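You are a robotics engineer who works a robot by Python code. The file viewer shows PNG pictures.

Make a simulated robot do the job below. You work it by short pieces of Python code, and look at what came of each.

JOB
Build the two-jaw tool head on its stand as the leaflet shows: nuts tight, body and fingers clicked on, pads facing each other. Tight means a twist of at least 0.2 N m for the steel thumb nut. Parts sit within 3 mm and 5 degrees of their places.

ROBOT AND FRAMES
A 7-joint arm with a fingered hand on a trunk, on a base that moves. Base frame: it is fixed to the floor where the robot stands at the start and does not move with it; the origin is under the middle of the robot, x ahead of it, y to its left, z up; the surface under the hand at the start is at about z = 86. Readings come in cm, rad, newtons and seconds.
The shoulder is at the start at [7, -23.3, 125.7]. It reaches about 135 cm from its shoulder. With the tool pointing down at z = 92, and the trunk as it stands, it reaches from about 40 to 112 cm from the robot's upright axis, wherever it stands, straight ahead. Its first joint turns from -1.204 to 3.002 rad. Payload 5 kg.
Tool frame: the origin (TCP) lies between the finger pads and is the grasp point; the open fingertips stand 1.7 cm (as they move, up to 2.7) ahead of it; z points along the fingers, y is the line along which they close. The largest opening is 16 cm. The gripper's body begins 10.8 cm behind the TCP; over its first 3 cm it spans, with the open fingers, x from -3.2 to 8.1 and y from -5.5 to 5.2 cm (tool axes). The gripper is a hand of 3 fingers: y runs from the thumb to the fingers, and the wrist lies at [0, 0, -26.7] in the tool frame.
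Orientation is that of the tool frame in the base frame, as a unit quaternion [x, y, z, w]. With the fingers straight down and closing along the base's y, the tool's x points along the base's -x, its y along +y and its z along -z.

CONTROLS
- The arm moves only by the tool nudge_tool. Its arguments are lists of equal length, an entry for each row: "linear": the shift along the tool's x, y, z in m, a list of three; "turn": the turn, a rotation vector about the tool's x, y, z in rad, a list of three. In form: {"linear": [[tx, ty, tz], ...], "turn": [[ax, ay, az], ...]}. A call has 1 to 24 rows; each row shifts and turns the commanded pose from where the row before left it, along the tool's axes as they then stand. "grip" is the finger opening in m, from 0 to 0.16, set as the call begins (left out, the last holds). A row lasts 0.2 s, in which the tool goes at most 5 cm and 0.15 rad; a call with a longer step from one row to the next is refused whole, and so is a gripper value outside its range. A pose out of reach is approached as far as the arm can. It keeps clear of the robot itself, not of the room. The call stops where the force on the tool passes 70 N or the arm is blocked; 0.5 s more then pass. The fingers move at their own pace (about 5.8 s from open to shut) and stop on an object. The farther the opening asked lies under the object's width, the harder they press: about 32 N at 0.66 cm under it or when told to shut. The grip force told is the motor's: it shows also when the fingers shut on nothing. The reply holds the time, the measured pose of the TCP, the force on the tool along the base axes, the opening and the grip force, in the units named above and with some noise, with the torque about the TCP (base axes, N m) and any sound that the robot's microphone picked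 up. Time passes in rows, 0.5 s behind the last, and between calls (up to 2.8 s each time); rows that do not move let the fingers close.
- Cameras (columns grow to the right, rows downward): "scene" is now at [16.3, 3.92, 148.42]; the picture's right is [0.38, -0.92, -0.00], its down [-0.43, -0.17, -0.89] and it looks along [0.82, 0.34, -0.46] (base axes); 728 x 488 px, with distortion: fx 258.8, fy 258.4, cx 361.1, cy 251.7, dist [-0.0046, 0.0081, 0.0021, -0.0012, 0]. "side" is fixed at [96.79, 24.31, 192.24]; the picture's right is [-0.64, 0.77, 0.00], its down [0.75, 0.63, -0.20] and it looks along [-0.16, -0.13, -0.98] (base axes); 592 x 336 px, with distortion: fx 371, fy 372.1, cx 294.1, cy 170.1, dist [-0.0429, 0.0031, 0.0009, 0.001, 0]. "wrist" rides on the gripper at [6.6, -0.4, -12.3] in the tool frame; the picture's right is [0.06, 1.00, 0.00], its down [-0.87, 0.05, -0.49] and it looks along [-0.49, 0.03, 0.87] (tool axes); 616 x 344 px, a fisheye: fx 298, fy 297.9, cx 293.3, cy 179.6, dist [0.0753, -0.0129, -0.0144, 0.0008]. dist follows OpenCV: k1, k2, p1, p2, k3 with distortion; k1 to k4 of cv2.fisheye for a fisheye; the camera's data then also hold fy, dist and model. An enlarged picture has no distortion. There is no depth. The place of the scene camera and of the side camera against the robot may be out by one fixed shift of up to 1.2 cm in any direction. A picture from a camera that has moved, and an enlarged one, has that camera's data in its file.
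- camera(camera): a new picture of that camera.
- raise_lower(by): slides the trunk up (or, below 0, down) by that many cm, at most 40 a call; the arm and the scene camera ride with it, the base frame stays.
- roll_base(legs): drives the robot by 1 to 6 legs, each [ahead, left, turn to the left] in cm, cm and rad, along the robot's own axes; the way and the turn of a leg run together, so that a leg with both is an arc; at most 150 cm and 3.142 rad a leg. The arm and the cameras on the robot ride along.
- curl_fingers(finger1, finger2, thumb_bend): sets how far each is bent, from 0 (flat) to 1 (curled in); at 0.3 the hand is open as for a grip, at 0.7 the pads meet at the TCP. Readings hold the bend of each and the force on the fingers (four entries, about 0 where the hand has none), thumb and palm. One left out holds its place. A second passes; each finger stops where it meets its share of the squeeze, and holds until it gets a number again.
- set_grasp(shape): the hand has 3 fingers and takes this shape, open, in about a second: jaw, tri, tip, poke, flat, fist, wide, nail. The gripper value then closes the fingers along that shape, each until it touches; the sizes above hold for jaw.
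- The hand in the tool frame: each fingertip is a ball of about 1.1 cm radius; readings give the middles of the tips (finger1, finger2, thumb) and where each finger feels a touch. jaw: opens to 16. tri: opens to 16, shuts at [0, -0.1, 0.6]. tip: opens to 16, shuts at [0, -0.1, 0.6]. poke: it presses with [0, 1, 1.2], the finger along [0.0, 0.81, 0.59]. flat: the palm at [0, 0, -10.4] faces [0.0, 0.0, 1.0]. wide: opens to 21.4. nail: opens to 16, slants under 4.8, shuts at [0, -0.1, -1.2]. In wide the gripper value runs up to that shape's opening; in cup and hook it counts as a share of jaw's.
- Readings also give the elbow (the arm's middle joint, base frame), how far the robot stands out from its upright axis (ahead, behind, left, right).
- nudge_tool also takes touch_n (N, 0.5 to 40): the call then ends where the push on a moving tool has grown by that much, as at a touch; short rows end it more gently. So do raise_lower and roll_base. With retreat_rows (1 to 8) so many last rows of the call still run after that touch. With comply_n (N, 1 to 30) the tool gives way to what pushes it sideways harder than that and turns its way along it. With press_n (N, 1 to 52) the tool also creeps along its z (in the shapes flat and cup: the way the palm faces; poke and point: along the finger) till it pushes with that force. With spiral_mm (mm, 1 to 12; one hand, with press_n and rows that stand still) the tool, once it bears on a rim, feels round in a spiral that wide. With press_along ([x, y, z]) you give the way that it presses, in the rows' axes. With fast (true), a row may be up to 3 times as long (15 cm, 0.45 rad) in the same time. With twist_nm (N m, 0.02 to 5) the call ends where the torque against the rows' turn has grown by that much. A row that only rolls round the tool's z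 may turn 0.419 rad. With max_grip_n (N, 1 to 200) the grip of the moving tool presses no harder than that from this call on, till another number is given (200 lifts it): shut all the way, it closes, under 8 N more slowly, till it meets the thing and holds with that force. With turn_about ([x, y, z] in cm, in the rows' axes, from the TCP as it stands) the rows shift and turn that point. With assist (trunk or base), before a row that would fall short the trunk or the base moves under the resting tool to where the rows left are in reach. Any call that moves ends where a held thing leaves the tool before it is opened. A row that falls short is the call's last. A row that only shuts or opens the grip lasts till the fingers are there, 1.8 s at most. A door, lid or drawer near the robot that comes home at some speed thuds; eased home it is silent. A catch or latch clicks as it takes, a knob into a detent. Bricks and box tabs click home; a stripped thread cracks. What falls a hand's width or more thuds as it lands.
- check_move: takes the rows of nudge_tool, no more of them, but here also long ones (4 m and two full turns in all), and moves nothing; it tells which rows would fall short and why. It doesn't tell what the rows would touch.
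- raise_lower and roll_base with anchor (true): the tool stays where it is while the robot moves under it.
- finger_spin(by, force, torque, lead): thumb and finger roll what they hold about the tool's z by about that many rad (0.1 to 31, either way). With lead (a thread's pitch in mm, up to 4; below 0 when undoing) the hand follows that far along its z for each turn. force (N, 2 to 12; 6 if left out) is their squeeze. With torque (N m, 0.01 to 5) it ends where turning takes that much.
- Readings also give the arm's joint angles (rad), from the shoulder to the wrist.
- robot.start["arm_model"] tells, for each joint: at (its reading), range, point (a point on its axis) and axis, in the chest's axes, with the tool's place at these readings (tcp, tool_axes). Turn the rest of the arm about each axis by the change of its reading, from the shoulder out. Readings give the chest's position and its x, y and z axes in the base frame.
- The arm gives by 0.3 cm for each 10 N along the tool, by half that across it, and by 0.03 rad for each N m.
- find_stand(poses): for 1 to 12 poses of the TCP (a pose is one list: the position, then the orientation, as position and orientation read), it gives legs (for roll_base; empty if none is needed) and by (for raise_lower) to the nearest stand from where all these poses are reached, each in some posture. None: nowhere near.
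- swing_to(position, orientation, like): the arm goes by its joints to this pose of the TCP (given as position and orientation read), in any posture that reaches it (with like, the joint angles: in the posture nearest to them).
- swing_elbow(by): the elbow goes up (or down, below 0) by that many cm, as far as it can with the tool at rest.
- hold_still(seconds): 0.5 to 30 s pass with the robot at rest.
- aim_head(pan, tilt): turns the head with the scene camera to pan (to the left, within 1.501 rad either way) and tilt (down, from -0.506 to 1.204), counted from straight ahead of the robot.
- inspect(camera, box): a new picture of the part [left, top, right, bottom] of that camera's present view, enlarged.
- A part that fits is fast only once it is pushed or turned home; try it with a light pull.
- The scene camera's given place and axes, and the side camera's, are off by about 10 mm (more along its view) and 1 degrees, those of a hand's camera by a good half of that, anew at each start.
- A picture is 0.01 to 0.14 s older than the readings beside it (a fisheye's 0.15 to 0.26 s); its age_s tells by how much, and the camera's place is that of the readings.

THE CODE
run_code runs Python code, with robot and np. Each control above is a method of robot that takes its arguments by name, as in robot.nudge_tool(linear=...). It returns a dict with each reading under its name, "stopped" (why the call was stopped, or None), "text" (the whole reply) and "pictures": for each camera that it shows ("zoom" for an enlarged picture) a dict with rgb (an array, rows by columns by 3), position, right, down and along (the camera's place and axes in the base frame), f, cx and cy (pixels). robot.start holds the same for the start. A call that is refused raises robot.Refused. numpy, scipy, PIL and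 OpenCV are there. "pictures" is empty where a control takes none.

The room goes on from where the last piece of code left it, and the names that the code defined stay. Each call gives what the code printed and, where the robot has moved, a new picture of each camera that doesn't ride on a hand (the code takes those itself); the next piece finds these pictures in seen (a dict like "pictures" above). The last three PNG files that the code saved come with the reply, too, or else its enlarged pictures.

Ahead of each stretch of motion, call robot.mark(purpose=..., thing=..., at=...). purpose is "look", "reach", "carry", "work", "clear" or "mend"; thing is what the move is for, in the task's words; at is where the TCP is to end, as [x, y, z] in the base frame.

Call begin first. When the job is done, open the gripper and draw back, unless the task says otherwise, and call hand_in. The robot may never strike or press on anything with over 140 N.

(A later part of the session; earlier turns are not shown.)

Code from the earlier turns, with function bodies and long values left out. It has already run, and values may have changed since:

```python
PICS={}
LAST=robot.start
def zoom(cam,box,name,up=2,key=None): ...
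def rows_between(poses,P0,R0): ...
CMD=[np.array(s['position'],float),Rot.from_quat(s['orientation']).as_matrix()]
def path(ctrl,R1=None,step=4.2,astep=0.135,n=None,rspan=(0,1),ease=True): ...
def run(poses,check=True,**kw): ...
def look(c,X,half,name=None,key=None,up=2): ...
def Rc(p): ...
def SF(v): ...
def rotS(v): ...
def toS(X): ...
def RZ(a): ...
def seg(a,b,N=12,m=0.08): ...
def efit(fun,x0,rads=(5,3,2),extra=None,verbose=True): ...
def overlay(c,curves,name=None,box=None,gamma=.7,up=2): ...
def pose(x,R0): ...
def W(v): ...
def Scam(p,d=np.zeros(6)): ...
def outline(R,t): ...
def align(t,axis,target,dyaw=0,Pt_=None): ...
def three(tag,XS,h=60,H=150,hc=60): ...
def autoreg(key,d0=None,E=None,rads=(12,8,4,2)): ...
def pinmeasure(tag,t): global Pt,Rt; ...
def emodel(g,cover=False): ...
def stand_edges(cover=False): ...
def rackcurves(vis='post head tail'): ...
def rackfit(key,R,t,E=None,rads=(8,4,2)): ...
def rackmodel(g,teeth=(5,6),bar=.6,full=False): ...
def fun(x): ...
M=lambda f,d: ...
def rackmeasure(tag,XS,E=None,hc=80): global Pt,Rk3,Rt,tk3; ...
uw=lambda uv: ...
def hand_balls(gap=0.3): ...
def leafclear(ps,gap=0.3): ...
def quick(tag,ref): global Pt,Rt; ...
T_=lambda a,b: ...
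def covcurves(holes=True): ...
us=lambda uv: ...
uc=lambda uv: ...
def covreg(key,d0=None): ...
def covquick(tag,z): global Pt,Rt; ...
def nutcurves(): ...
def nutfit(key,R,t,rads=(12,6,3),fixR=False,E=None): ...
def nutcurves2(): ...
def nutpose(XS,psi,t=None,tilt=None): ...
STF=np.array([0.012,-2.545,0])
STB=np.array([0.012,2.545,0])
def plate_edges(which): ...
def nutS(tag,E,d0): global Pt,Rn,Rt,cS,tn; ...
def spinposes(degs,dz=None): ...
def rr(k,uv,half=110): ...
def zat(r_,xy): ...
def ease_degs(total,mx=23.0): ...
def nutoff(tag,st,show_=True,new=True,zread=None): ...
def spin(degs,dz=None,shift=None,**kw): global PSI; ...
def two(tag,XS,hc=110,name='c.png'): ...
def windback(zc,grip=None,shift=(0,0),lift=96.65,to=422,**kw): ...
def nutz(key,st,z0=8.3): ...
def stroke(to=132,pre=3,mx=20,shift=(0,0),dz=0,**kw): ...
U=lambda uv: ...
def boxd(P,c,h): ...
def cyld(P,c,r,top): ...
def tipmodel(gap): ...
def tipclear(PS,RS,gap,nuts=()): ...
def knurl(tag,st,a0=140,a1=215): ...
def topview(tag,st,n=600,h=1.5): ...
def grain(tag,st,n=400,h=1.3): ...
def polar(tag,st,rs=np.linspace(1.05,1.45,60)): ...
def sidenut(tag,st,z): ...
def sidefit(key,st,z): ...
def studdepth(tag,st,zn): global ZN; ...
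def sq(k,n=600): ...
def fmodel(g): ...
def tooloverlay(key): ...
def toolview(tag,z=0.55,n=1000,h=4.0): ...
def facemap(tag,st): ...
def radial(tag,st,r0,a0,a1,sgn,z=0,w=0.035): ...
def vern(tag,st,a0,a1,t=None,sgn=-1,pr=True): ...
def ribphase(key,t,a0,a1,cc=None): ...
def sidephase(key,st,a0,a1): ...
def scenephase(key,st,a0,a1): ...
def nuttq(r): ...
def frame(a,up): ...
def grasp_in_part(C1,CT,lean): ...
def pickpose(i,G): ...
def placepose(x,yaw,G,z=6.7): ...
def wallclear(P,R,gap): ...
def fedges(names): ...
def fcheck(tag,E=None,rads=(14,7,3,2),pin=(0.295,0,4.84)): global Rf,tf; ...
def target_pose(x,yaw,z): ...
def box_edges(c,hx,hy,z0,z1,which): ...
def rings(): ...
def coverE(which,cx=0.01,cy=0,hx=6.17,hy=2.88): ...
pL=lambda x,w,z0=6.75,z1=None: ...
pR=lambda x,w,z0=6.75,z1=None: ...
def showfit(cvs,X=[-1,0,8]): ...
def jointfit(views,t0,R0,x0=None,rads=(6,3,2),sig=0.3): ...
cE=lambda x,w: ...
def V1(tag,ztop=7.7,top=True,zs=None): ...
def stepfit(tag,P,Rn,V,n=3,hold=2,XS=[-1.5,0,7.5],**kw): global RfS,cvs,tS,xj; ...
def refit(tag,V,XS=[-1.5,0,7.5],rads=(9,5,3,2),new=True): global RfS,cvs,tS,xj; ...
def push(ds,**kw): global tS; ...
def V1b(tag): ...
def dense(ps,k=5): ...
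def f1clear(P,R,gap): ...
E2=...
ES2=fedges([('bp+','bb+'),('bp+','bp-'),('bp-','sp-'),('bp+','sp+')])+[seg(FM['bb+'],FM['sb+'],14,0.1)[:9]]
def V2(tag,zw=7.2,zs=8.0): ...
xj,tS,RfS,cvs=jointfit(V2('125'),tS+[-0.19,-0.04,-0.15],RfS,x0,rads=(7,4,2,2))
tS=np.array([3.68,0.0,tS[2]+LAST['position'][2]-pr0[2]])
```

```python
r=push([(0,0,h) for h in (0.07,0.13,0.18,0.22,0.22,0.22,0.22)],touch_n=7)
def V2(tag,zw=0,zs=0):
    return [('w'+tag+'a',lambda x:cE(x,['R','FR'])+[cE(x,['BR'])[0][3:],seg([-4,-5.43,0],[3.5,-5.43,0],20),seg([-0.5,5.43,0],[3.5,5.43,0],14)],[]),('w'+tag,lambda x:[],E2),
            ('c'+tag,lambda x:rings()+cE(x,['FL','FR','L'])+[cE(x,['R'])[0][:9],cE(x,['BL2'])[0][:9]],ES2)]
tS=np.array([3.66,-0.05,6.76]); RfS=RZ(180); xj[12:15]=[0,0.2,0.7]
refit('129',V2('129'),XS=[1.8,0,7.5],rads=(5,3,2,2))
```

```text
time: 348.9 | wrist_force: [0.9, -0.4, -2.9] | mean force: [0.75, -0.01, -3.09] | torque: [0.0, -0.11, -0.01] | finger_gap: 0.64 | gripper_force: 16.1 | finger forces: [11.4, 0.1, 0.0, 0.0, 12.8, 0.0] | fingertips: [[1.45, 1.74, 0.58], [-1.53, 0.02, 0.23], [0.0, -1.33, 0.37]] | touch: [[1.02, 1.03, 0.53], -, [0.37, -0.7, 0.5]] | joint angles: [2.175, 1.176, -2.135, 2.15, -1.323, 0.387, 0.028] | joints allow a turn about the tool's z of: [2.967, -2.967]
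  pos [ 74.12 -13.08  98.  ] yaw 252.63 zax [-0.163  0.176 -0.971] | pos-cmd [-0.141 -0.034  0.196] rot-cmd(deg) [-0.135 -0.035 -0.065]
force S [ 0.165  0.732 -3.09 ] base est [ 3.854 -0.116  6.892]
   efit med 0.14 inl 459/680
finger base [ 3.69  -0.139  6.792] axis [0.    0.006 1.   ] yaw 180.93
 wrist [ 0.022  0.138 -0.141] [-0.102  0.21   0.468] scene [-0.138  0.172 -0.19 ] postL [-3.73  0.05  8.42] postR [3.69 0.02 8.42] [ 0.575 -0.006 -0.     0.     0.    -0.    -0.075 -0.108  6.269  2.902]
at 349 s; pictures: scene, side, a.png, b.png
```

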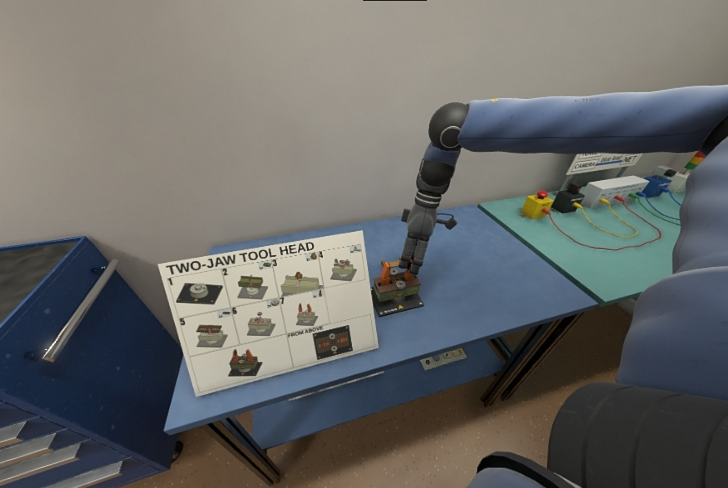

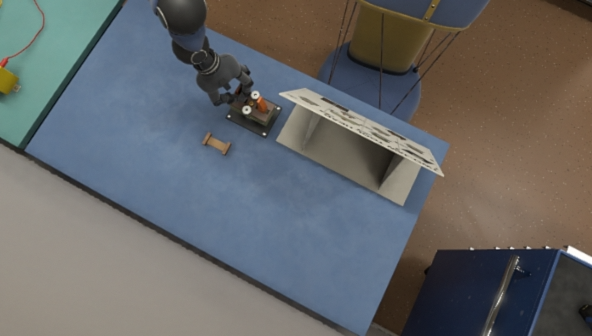

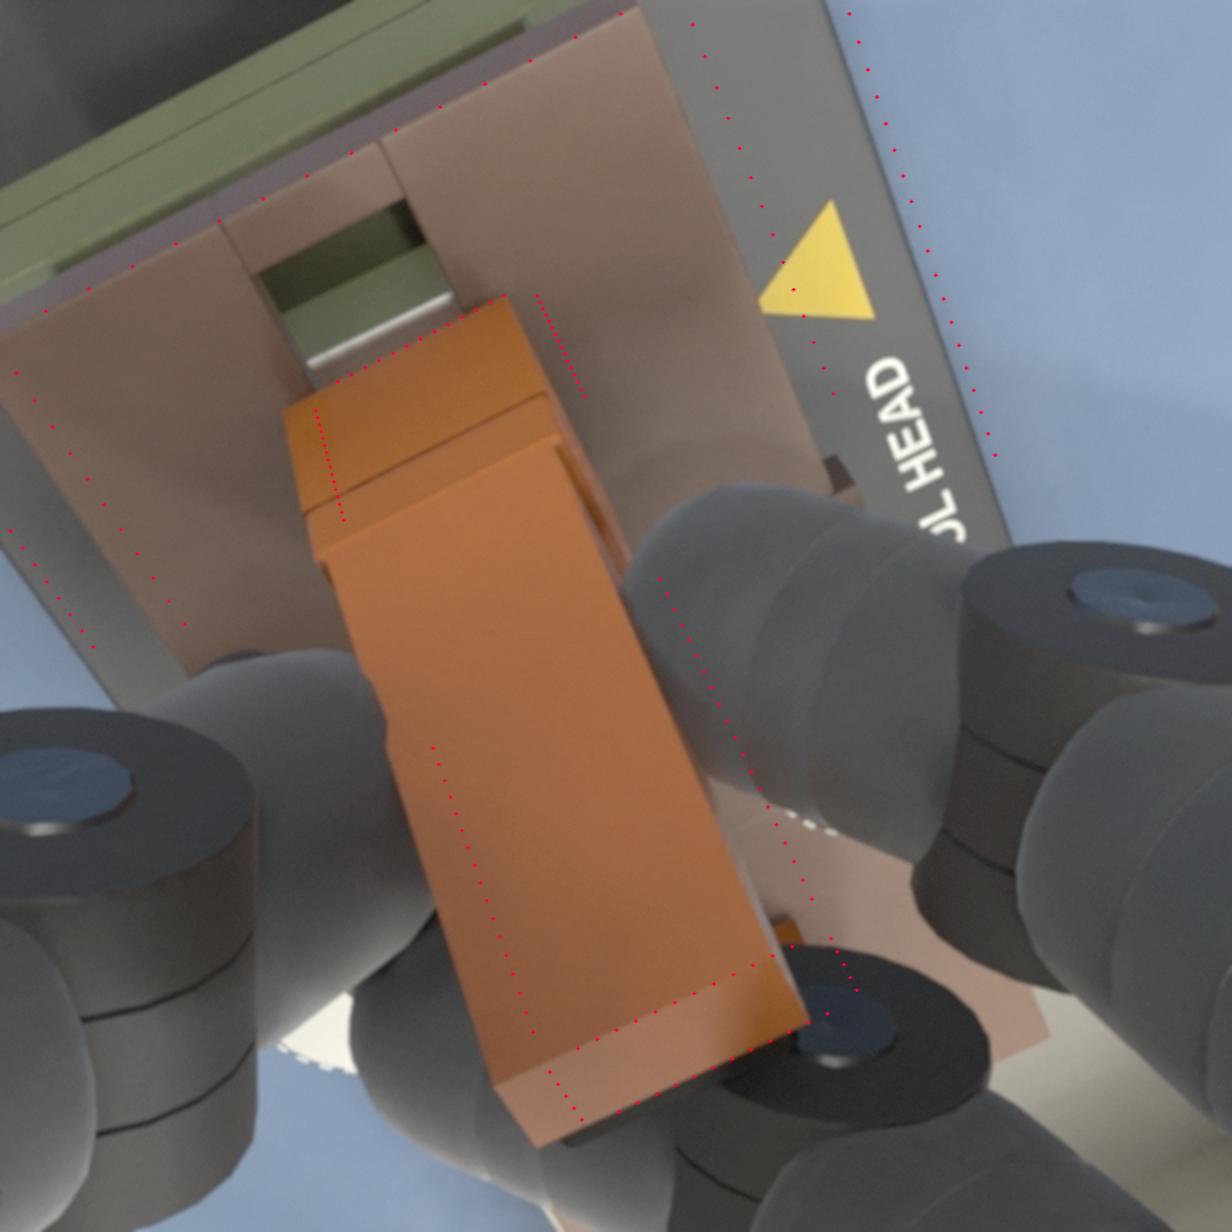

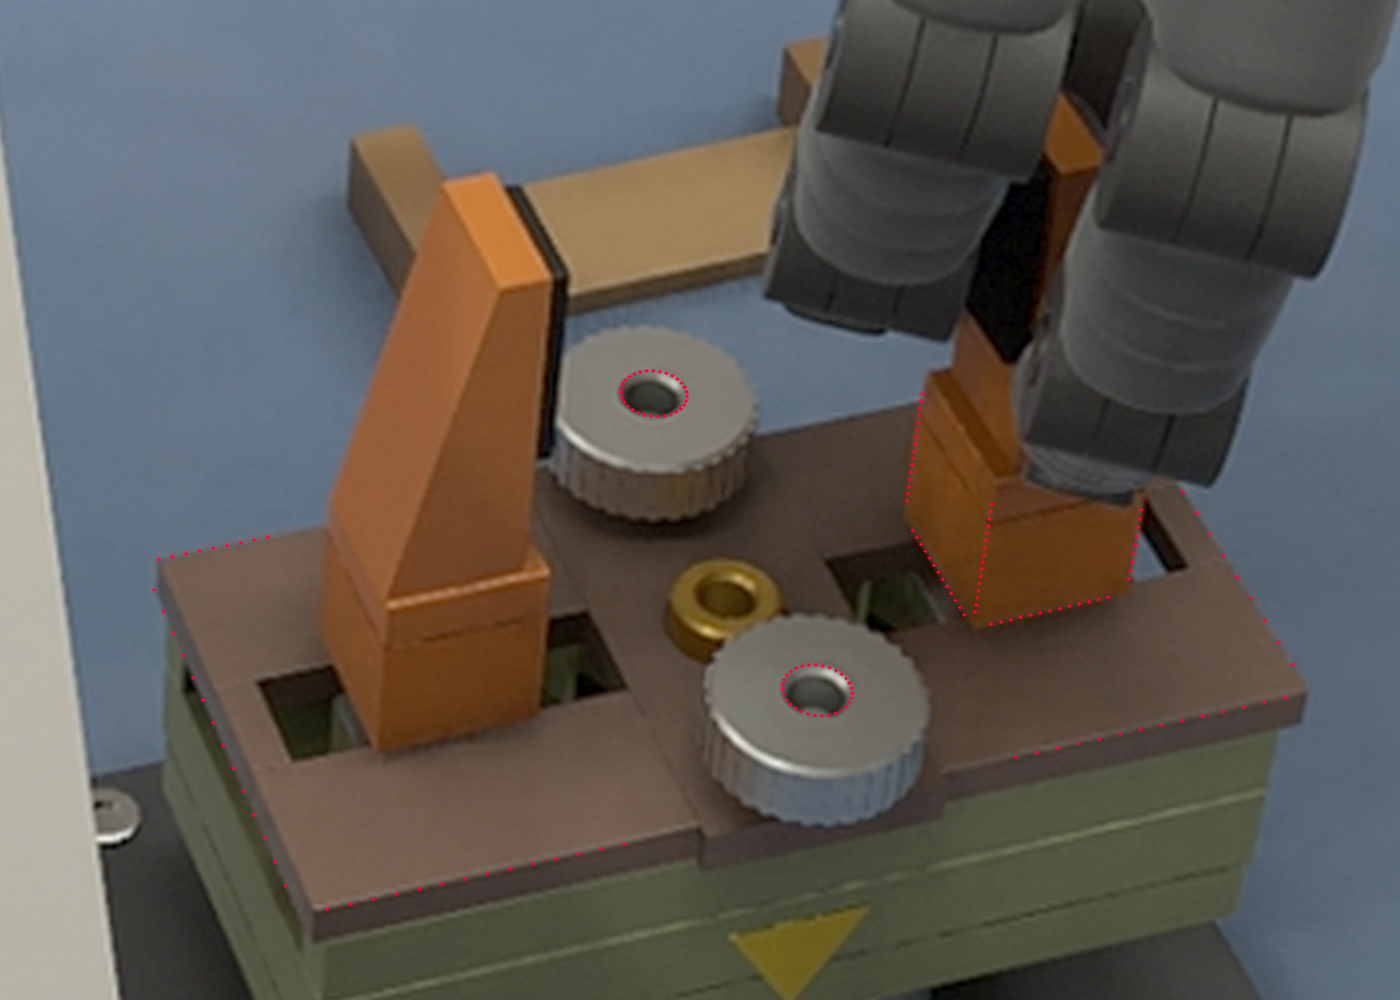

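```python
END=W([15,-3,25]); robot.mark(purpose='clear',thing='second orange finger',at=END.tolist())
P=CMD[0]+[0,0,-0.1]
r=run([(P,CMD[1])]*5,grip=0.036)
assert max(r['finger forces'])<0.5 and r['finger_gap']>3.2
ps=path([CMD[0]+[0,0,10],END],CMD[1],step=3.5); D=dense(ps); print(len(ps),leafclear(D,6),min(f1clear(*p_,6) for p_ in D))
r=run(ps,grip=0.06)
look('side',W([0,0,7]),49,'a.png','s130'); look('scene',W([0,0,7]),60,'b.png','c130'); look('wrist',W([0,0,8]),75,'c.png','w130');
```

```text
time: 350.1 | wrist_force: [-0.9, 0.5, -0.4] | mean force: [0.04, 0.15, -0.25] | torque: [0.02, -0.02, -0.02] | finger_gap: 3.59 | gripper_force: 0.1 | finger forces: [0.1, 0.0, 0.1, 0.0, 0.0, 0.1] | fingertips: [[1.51, 2.84, 0.71], [-1.49, 2.62, 0.61], [0.09, -3.02, 0.44]] | joint angles: [2.173, 1.176, -2.135, 2.147, -1.325, 0.389, 0.024] | joints allow a turn about the tool's z of: [2.967, -2.967]
  pos [ 74.13 -13.13  97.88] yaw 252.61 zax [-0.167  0.178 -0.97 ] | pos-cmd [-0.131 -0.084  0.176] rot-cmd(deg) [-0.021  0.192 -0.054]
8 8.3327281285259 1.7830682589358449
Traceback (most recent call last):
  File "code188", line 6, in <module>
    r=run(ps,grip=0.06)
  File "code10", line 37, in run
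    if 'every row is in reach' not in c['text']: raise RuntimeError(c['text'])
                                                 ^^^^^^^^^^^^^^^^^^^^^^^^^^^^^
RuntimeError: would fall short: row 7, 8 (row 7: joint 3, 5 at its end (1 is at the shoulder); short by 1.6 cm and 0.0 rad; another posture of the arm reaches the last pose; with assist the robot looks for a place from which the rows are in reach)
fingertips at the last pose, as now bent (base frame): [[69.7, -26.0, 111.8], [70.8, -23.2, 112.2], [75.7, -26.2, 110.9]]
at 350 s; pictures: scene, side
```

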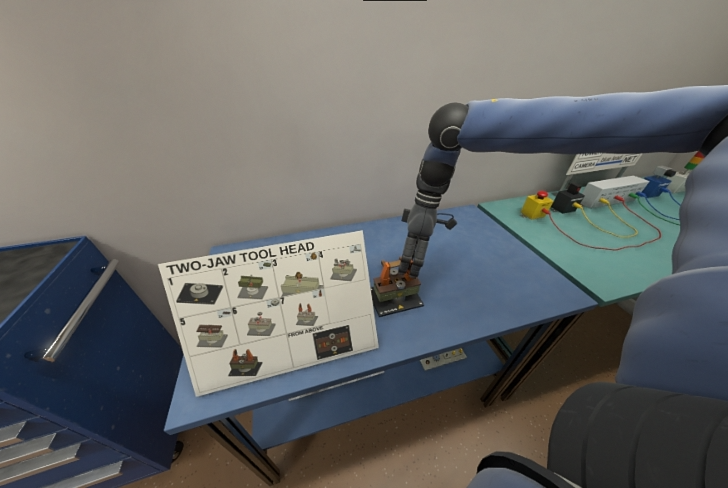

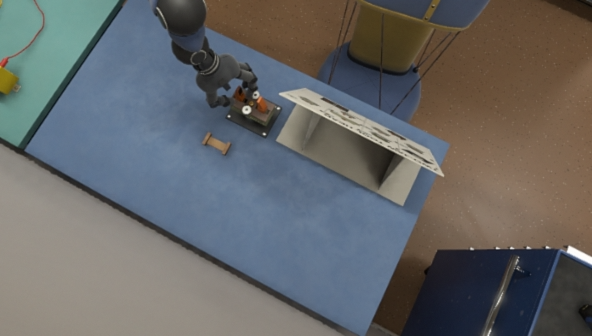

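```python
END=W([14,-3,24]); robot.mark(purpose='clear',thing='second orange finger',at=END.tolist())
ps=path([CMD[0]+[0,0,10],END],rotS([18,8,0])@CMD[1],step=3.5,rspan=(0.3,1)); D=dense(ps); print(len(ps),leafclear(D,6),np.array([toS(p_[0]) for p_ in ps[:3]]),toS(CMD[0]))
r=run(ps,grip=0.06)
look('side',W([0,0,7]),49,'a.png','s130'); look('scene',W([0,0,7]),60,'b.png','c130'); look('wrist',W([0,0,8]),100,'c.png','w130');
```

```text
8 8.329843109359597 [[ 3.126  0.606 12.167]
 [ 3.474  0.491 14.502]
 [ 4.488  0.155 17.253]] [ 3.087  0.619 10.984]
Traceback (most recent call last):
  File "code189", line 3, in <module>
    r=run(ps,grip=0.06)
  File "code10", line 37, in run
    if 'every row is in reach' not in c['text']: raise RuntimeError(c['text'])
                                                 ^^^^^^^^^^^^^^^^^^^^^^^^^^^^^
RuntimeError: would fall short: row 7, 8 (row 7: joint 1, 3, 5 at its end (1 is at the shoulder); short by 1.0 cm and 0.017 rad; another posture of the arm reaches the last pose; with assist the robot looks for a place from which the rows are in reach)
fingertips at the last pose, as now bent (base frame): [[69.7, -24.8, 109.8], [70.6, -22.2, 111.0], [75.7, -25.0, 110.6]]
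at 350 s; pictures: scene, side
```

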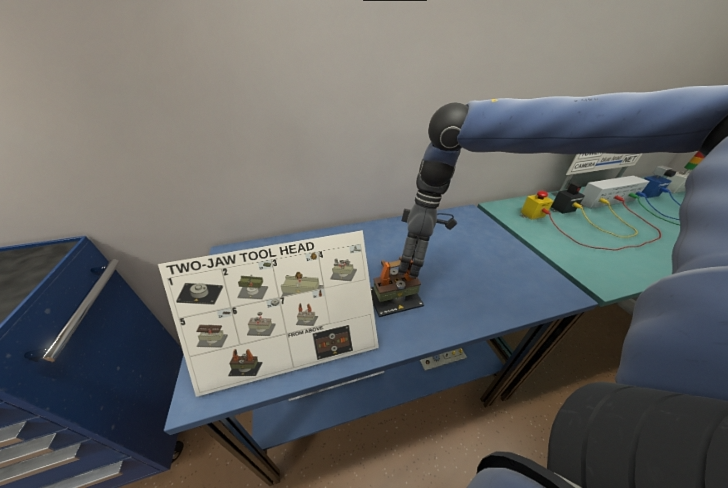

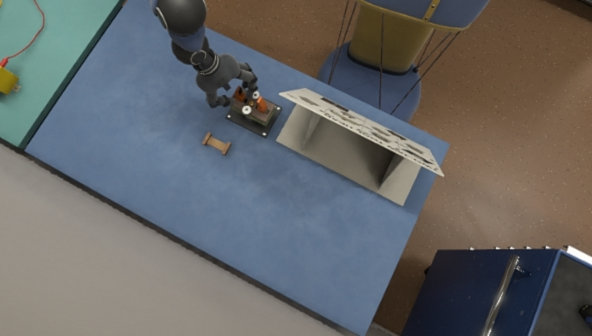

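```python
for E_,rv in (([14,3,23],[0,0,0]),([12,2,24],[0,-10,0]),([14,0,22],[5,-14,0]),([10,0,26],[5,-12,0]),([14,5,24],[0,-12,0]),([12,0,24],[0,0,0]),([8,0,27],[0,0,0])):
    ps=path([CMD[0]+[0,0,10],W(E_)],rotS(rv)@CMD[1],step=3.5,rspan=(0.3,1)); L,T=rows_between(ps,CMD[0],CMD[1])
    print(E_,rv,robot.check_move(linear=L,turn=T)['text'].split('\n')[0][:120],round(leafclear(ps,6),1))
```

```text
[14, 3, 23] [0, 0, 0] every row is in reach 8.4
[12, 2, 24] [0, -10, 0] every row is in reach 8.3
[14, 0, 22] [5, -14, 0] every row is in reach 8.3
[10, 0, 26] [5, -12, 0] every row is in reach 8.3
[14, 5, 24] [0, -12, 0] every row is in reach 8.3
[12, 0, 24] [0, 0, 0] every row is in reach 8.3
[8, 0, 27] [0, 0, 0] every row is in reach 8.3
at 350 s; pictures: scene, side
```

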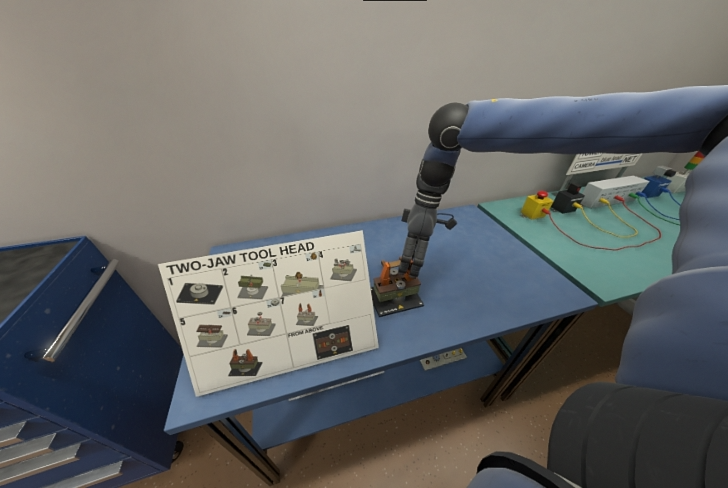

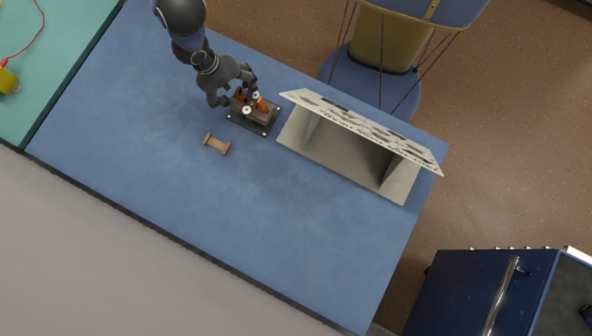

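```python
END=W([12,2,26]); robot.mark(purpose='clear',thing='second orange finger',at=END.tolist())
ps=path([CMD[0]+[0,0,11],END],CMD[1],step=3.5); print(np.array([toS(p_[0]) for p_ in ps[:3]]))
r=run(ps,grip=0.07)
look('side',W([0,0,7]),49,'a.png','s130'); look('scene',W([0,0,7]),60,'b.png','c130'); zoom('scene',[150,225,400,400],'c.png',2,'leaf130');
```

```text
[[ 3.123  0.625 12.366]
 [ 3.444  0.675 15.112]
 [ 4.409  0.824 18.423]]
time: 352.0 | wrist_force: [0.4, 0.8, 0.1] | torque: [-0.01, -0.02, 0.02] | finger_gap: 6.92 | gripper_force: 0.1 | finger forces: [0.0, 0.0, 0.1, 0.0, 0.0, 0.1] | fingertips: [[1.47, 4.47, 0.64], [-1.45, 4.55, 0.6], [0.02, -4.48, 0.44]] | joint angles: [2.686, 1.129, -2.487, 1.998, -1.459, 0.651, -0.216] | joints allow a turn about the tool's z of: [3.142, -2.793]
  pos [ 77.27 -21.49 113.05] yaw 252.61 zax [-0.165  0.179 -0.97 ] | pos-cmd [-0.185 -0.008  0.33 ] rot-cmd(deg) [ 0.047  0.101 -0.068]
at 352 s; pictures: scene, side, a.png, b.png, c.png
```

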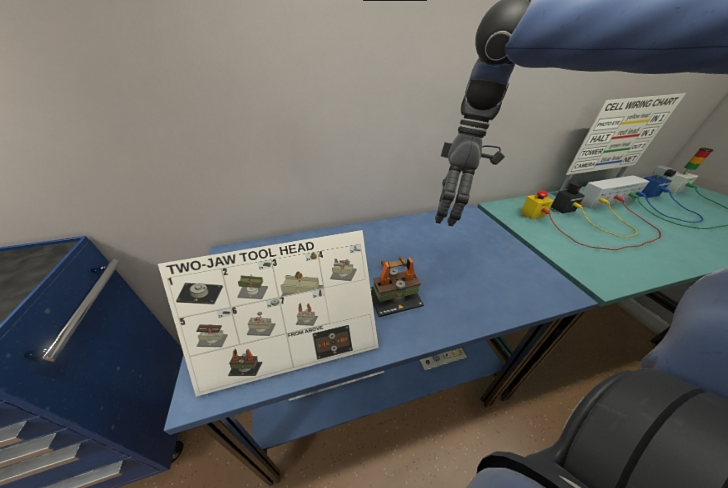

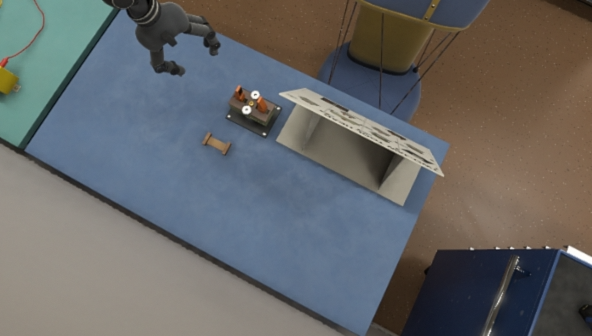

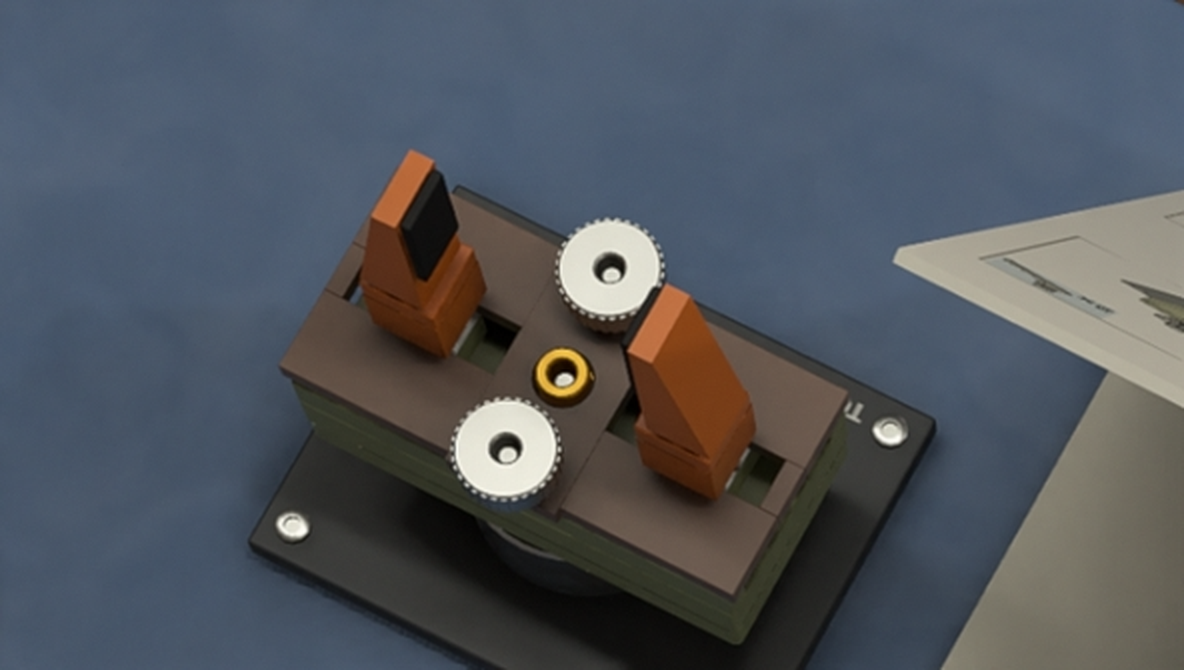

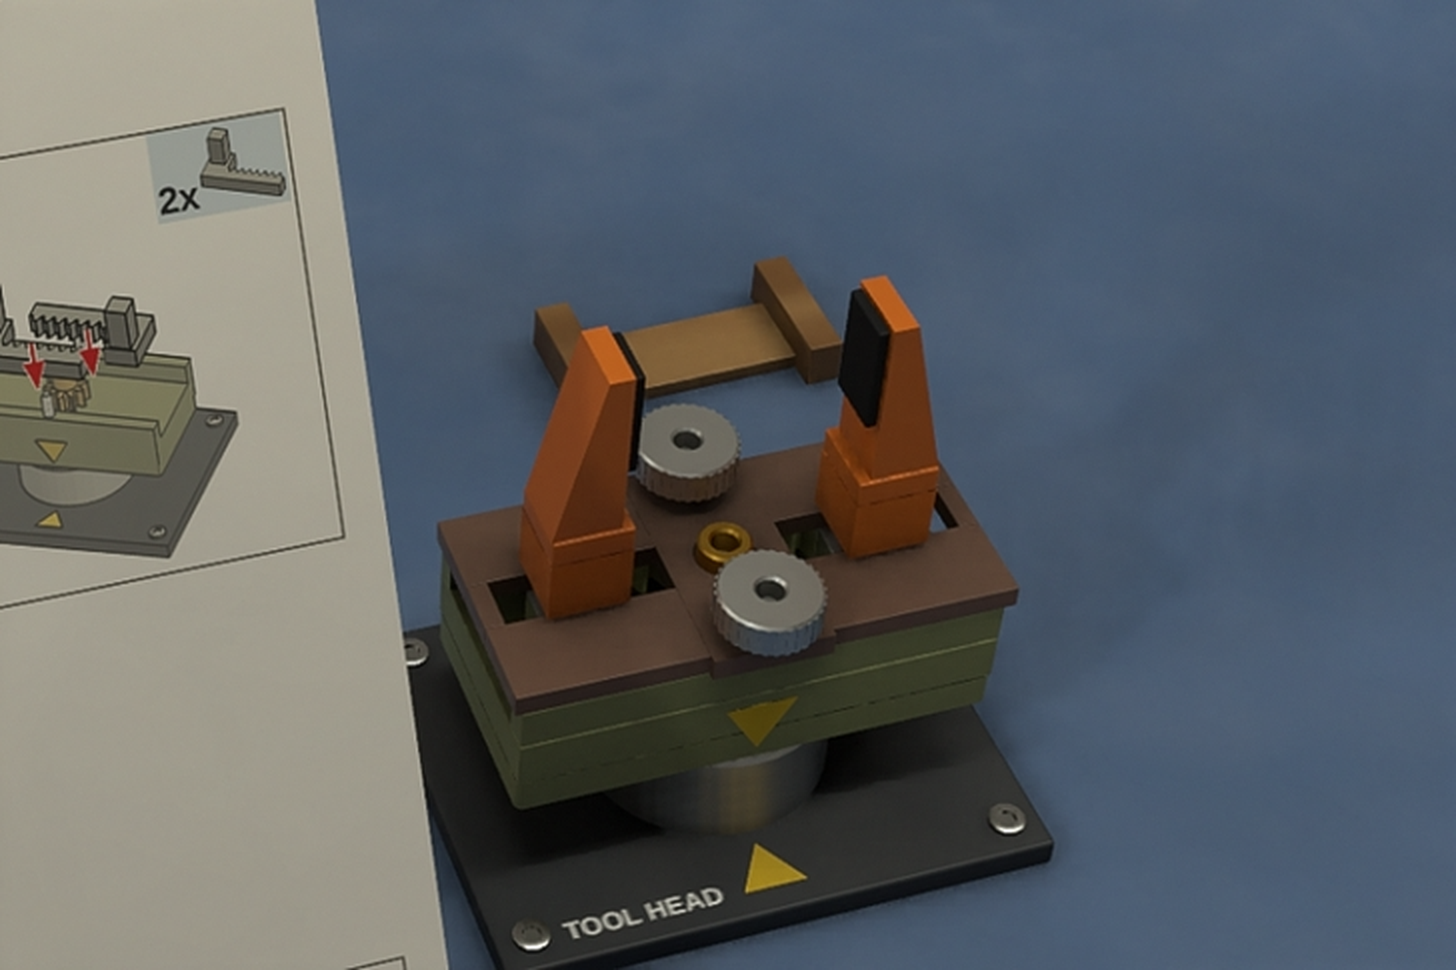

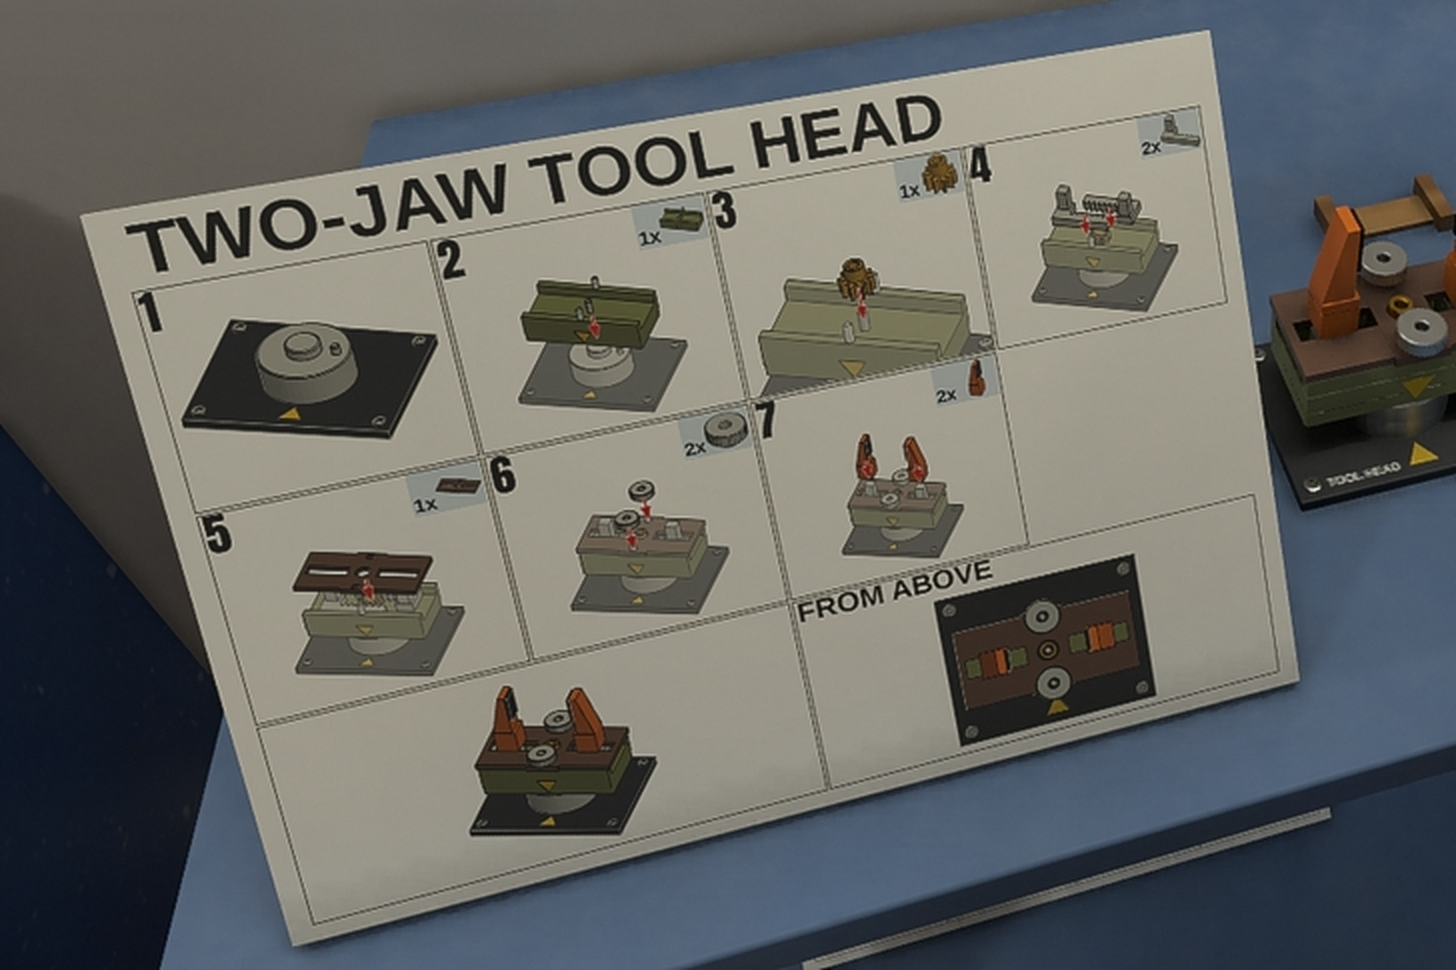

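```python
TOP=[('tb+','tb-'),('tp+','tp-'),('tb+','tp+'),('tb-','tp-')]
EL_sc=fedges(TOP+[('bb-','bp-'),('bb+','bb-'),('bb+','sb+'),('bp-','sp-'),('rb+','tb+')]); ER_sc=fedges(TOP+[('bp+','bb+'),('bp+','bp-'),('bp-','sp-'),('bb+','sb+'),('rb+','tb+')])
EL_sd=fedges(TOP+[('bb+','bp+'),('bb+','bb-'),('rb-','tb-'),('bp+','sp+')]); ER_sd=fedges(TOP+[('bb-','bp-'),('bp+','bp-'),('rb-','tb-'),('bp+','sp+')])
def cvf(x):
    RL,tL=pose(x[:6],np.eye(3)); RR,tR=pose(x[6:12],RZ(180)); o=[]
    for k,q,EL,ER,cw_ in (('c130',x[12:16],EL_sc,ER_sc,['FL','FR','R']),('s130',x[16:20],EL_sd,ER_sd,['BL','BR','L'])):
        c0=Scam(PICS[k]); c=Scam(PICS[k],np.r_[Rc(c0)@q[:3],np.array(c0['along'])*q[3]])
        o.append((c,coverE(cw_,0.02,0,6.17,2.88)+(rings() if k[0]=='s' else [coverE(['BL2'],0.02)[0][:9]])+[X@RL.T+tL for X in EL]+[X@RR.T+tR for X in ER]))
    return o
x=np.r_[-3.68,0.08,6.72,0,0,0,3.67,-0.03,6.72,0,0,0,-0.05,0.12,0.3,-0.005,0,0,0,0]
x=efit(cvf,x,rads=(5,3,2,1.5),extra=lambda x:np.tile(x[12:]/np.tile([0.2,0.2,0.7,0.006],2)*0.15,10))
for n,q in (('left',x[:6]),('right',x[6:12])): print(n,q[:3],np.degrees(q[3:]))
print(x[12:]); o=cvf(x); overlay(*o[0],'a.png'); overlay(*o[1],'b.png')
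print('front',sidephase('s130',STF,200,460),sidephase('s130',STF,-60,120),'back',sidephase('s130',STB,0,180),sidephase('s130',STB,200,380))
```

```text
efit med 0.14 inl 702/705
left [-3.686  0.06   6.794] [0.096 0.218 0.612]
right [ 3.689 -0.075  6.78 ] [-0.151 -0.203 -0.333]
[-0.051  0.099  0.152 -0.003  0.072 -0.081  0.322 -0.004]
front (np.float64(9.2), np.float64(24.8)) (np.float64(8.1), np.float64(35.9)) back (np.float64(4.27), np.float64(40.8)) (np.float64(6.08), np.float64(37.1))
at 352 s; pictures: a.png, b.png
```

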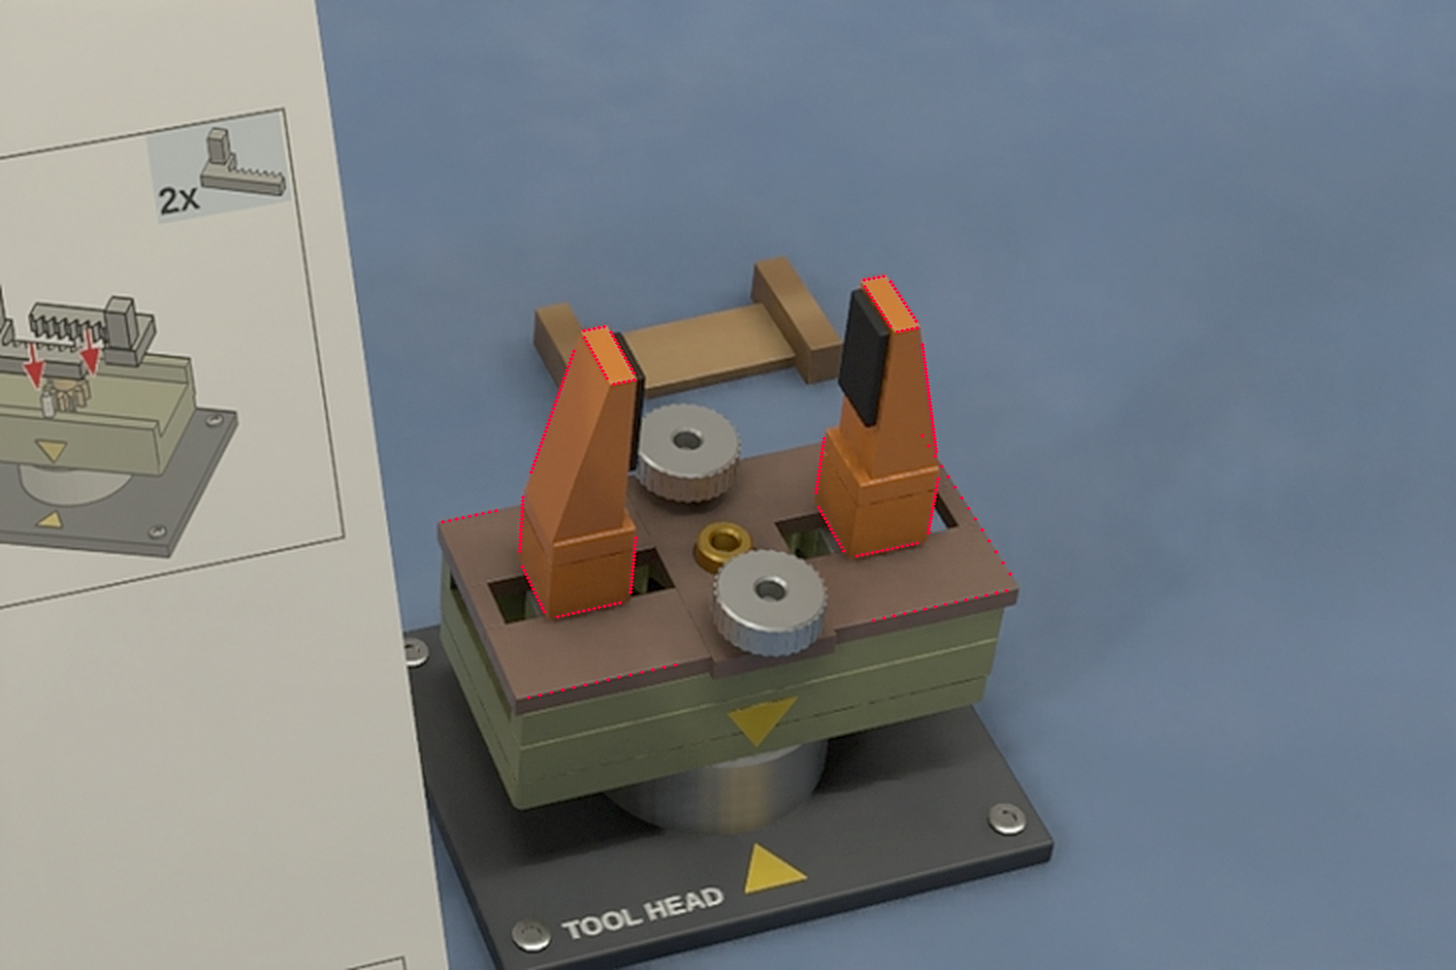

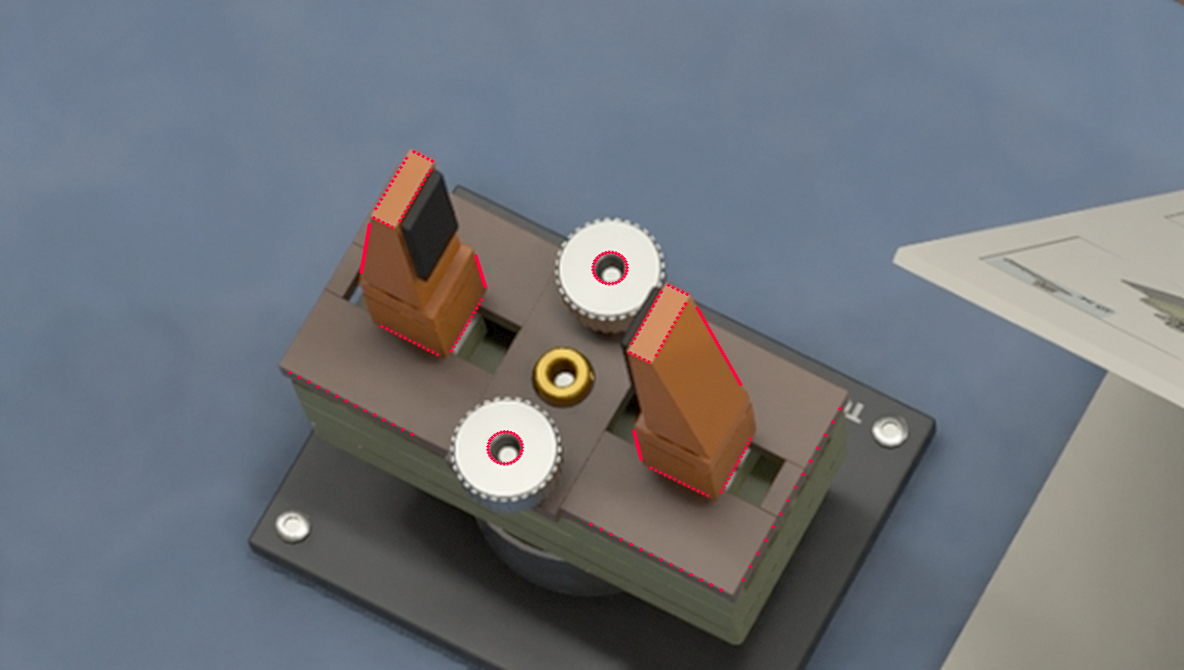

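Request:
hand_in()

```text
Handed in.
```

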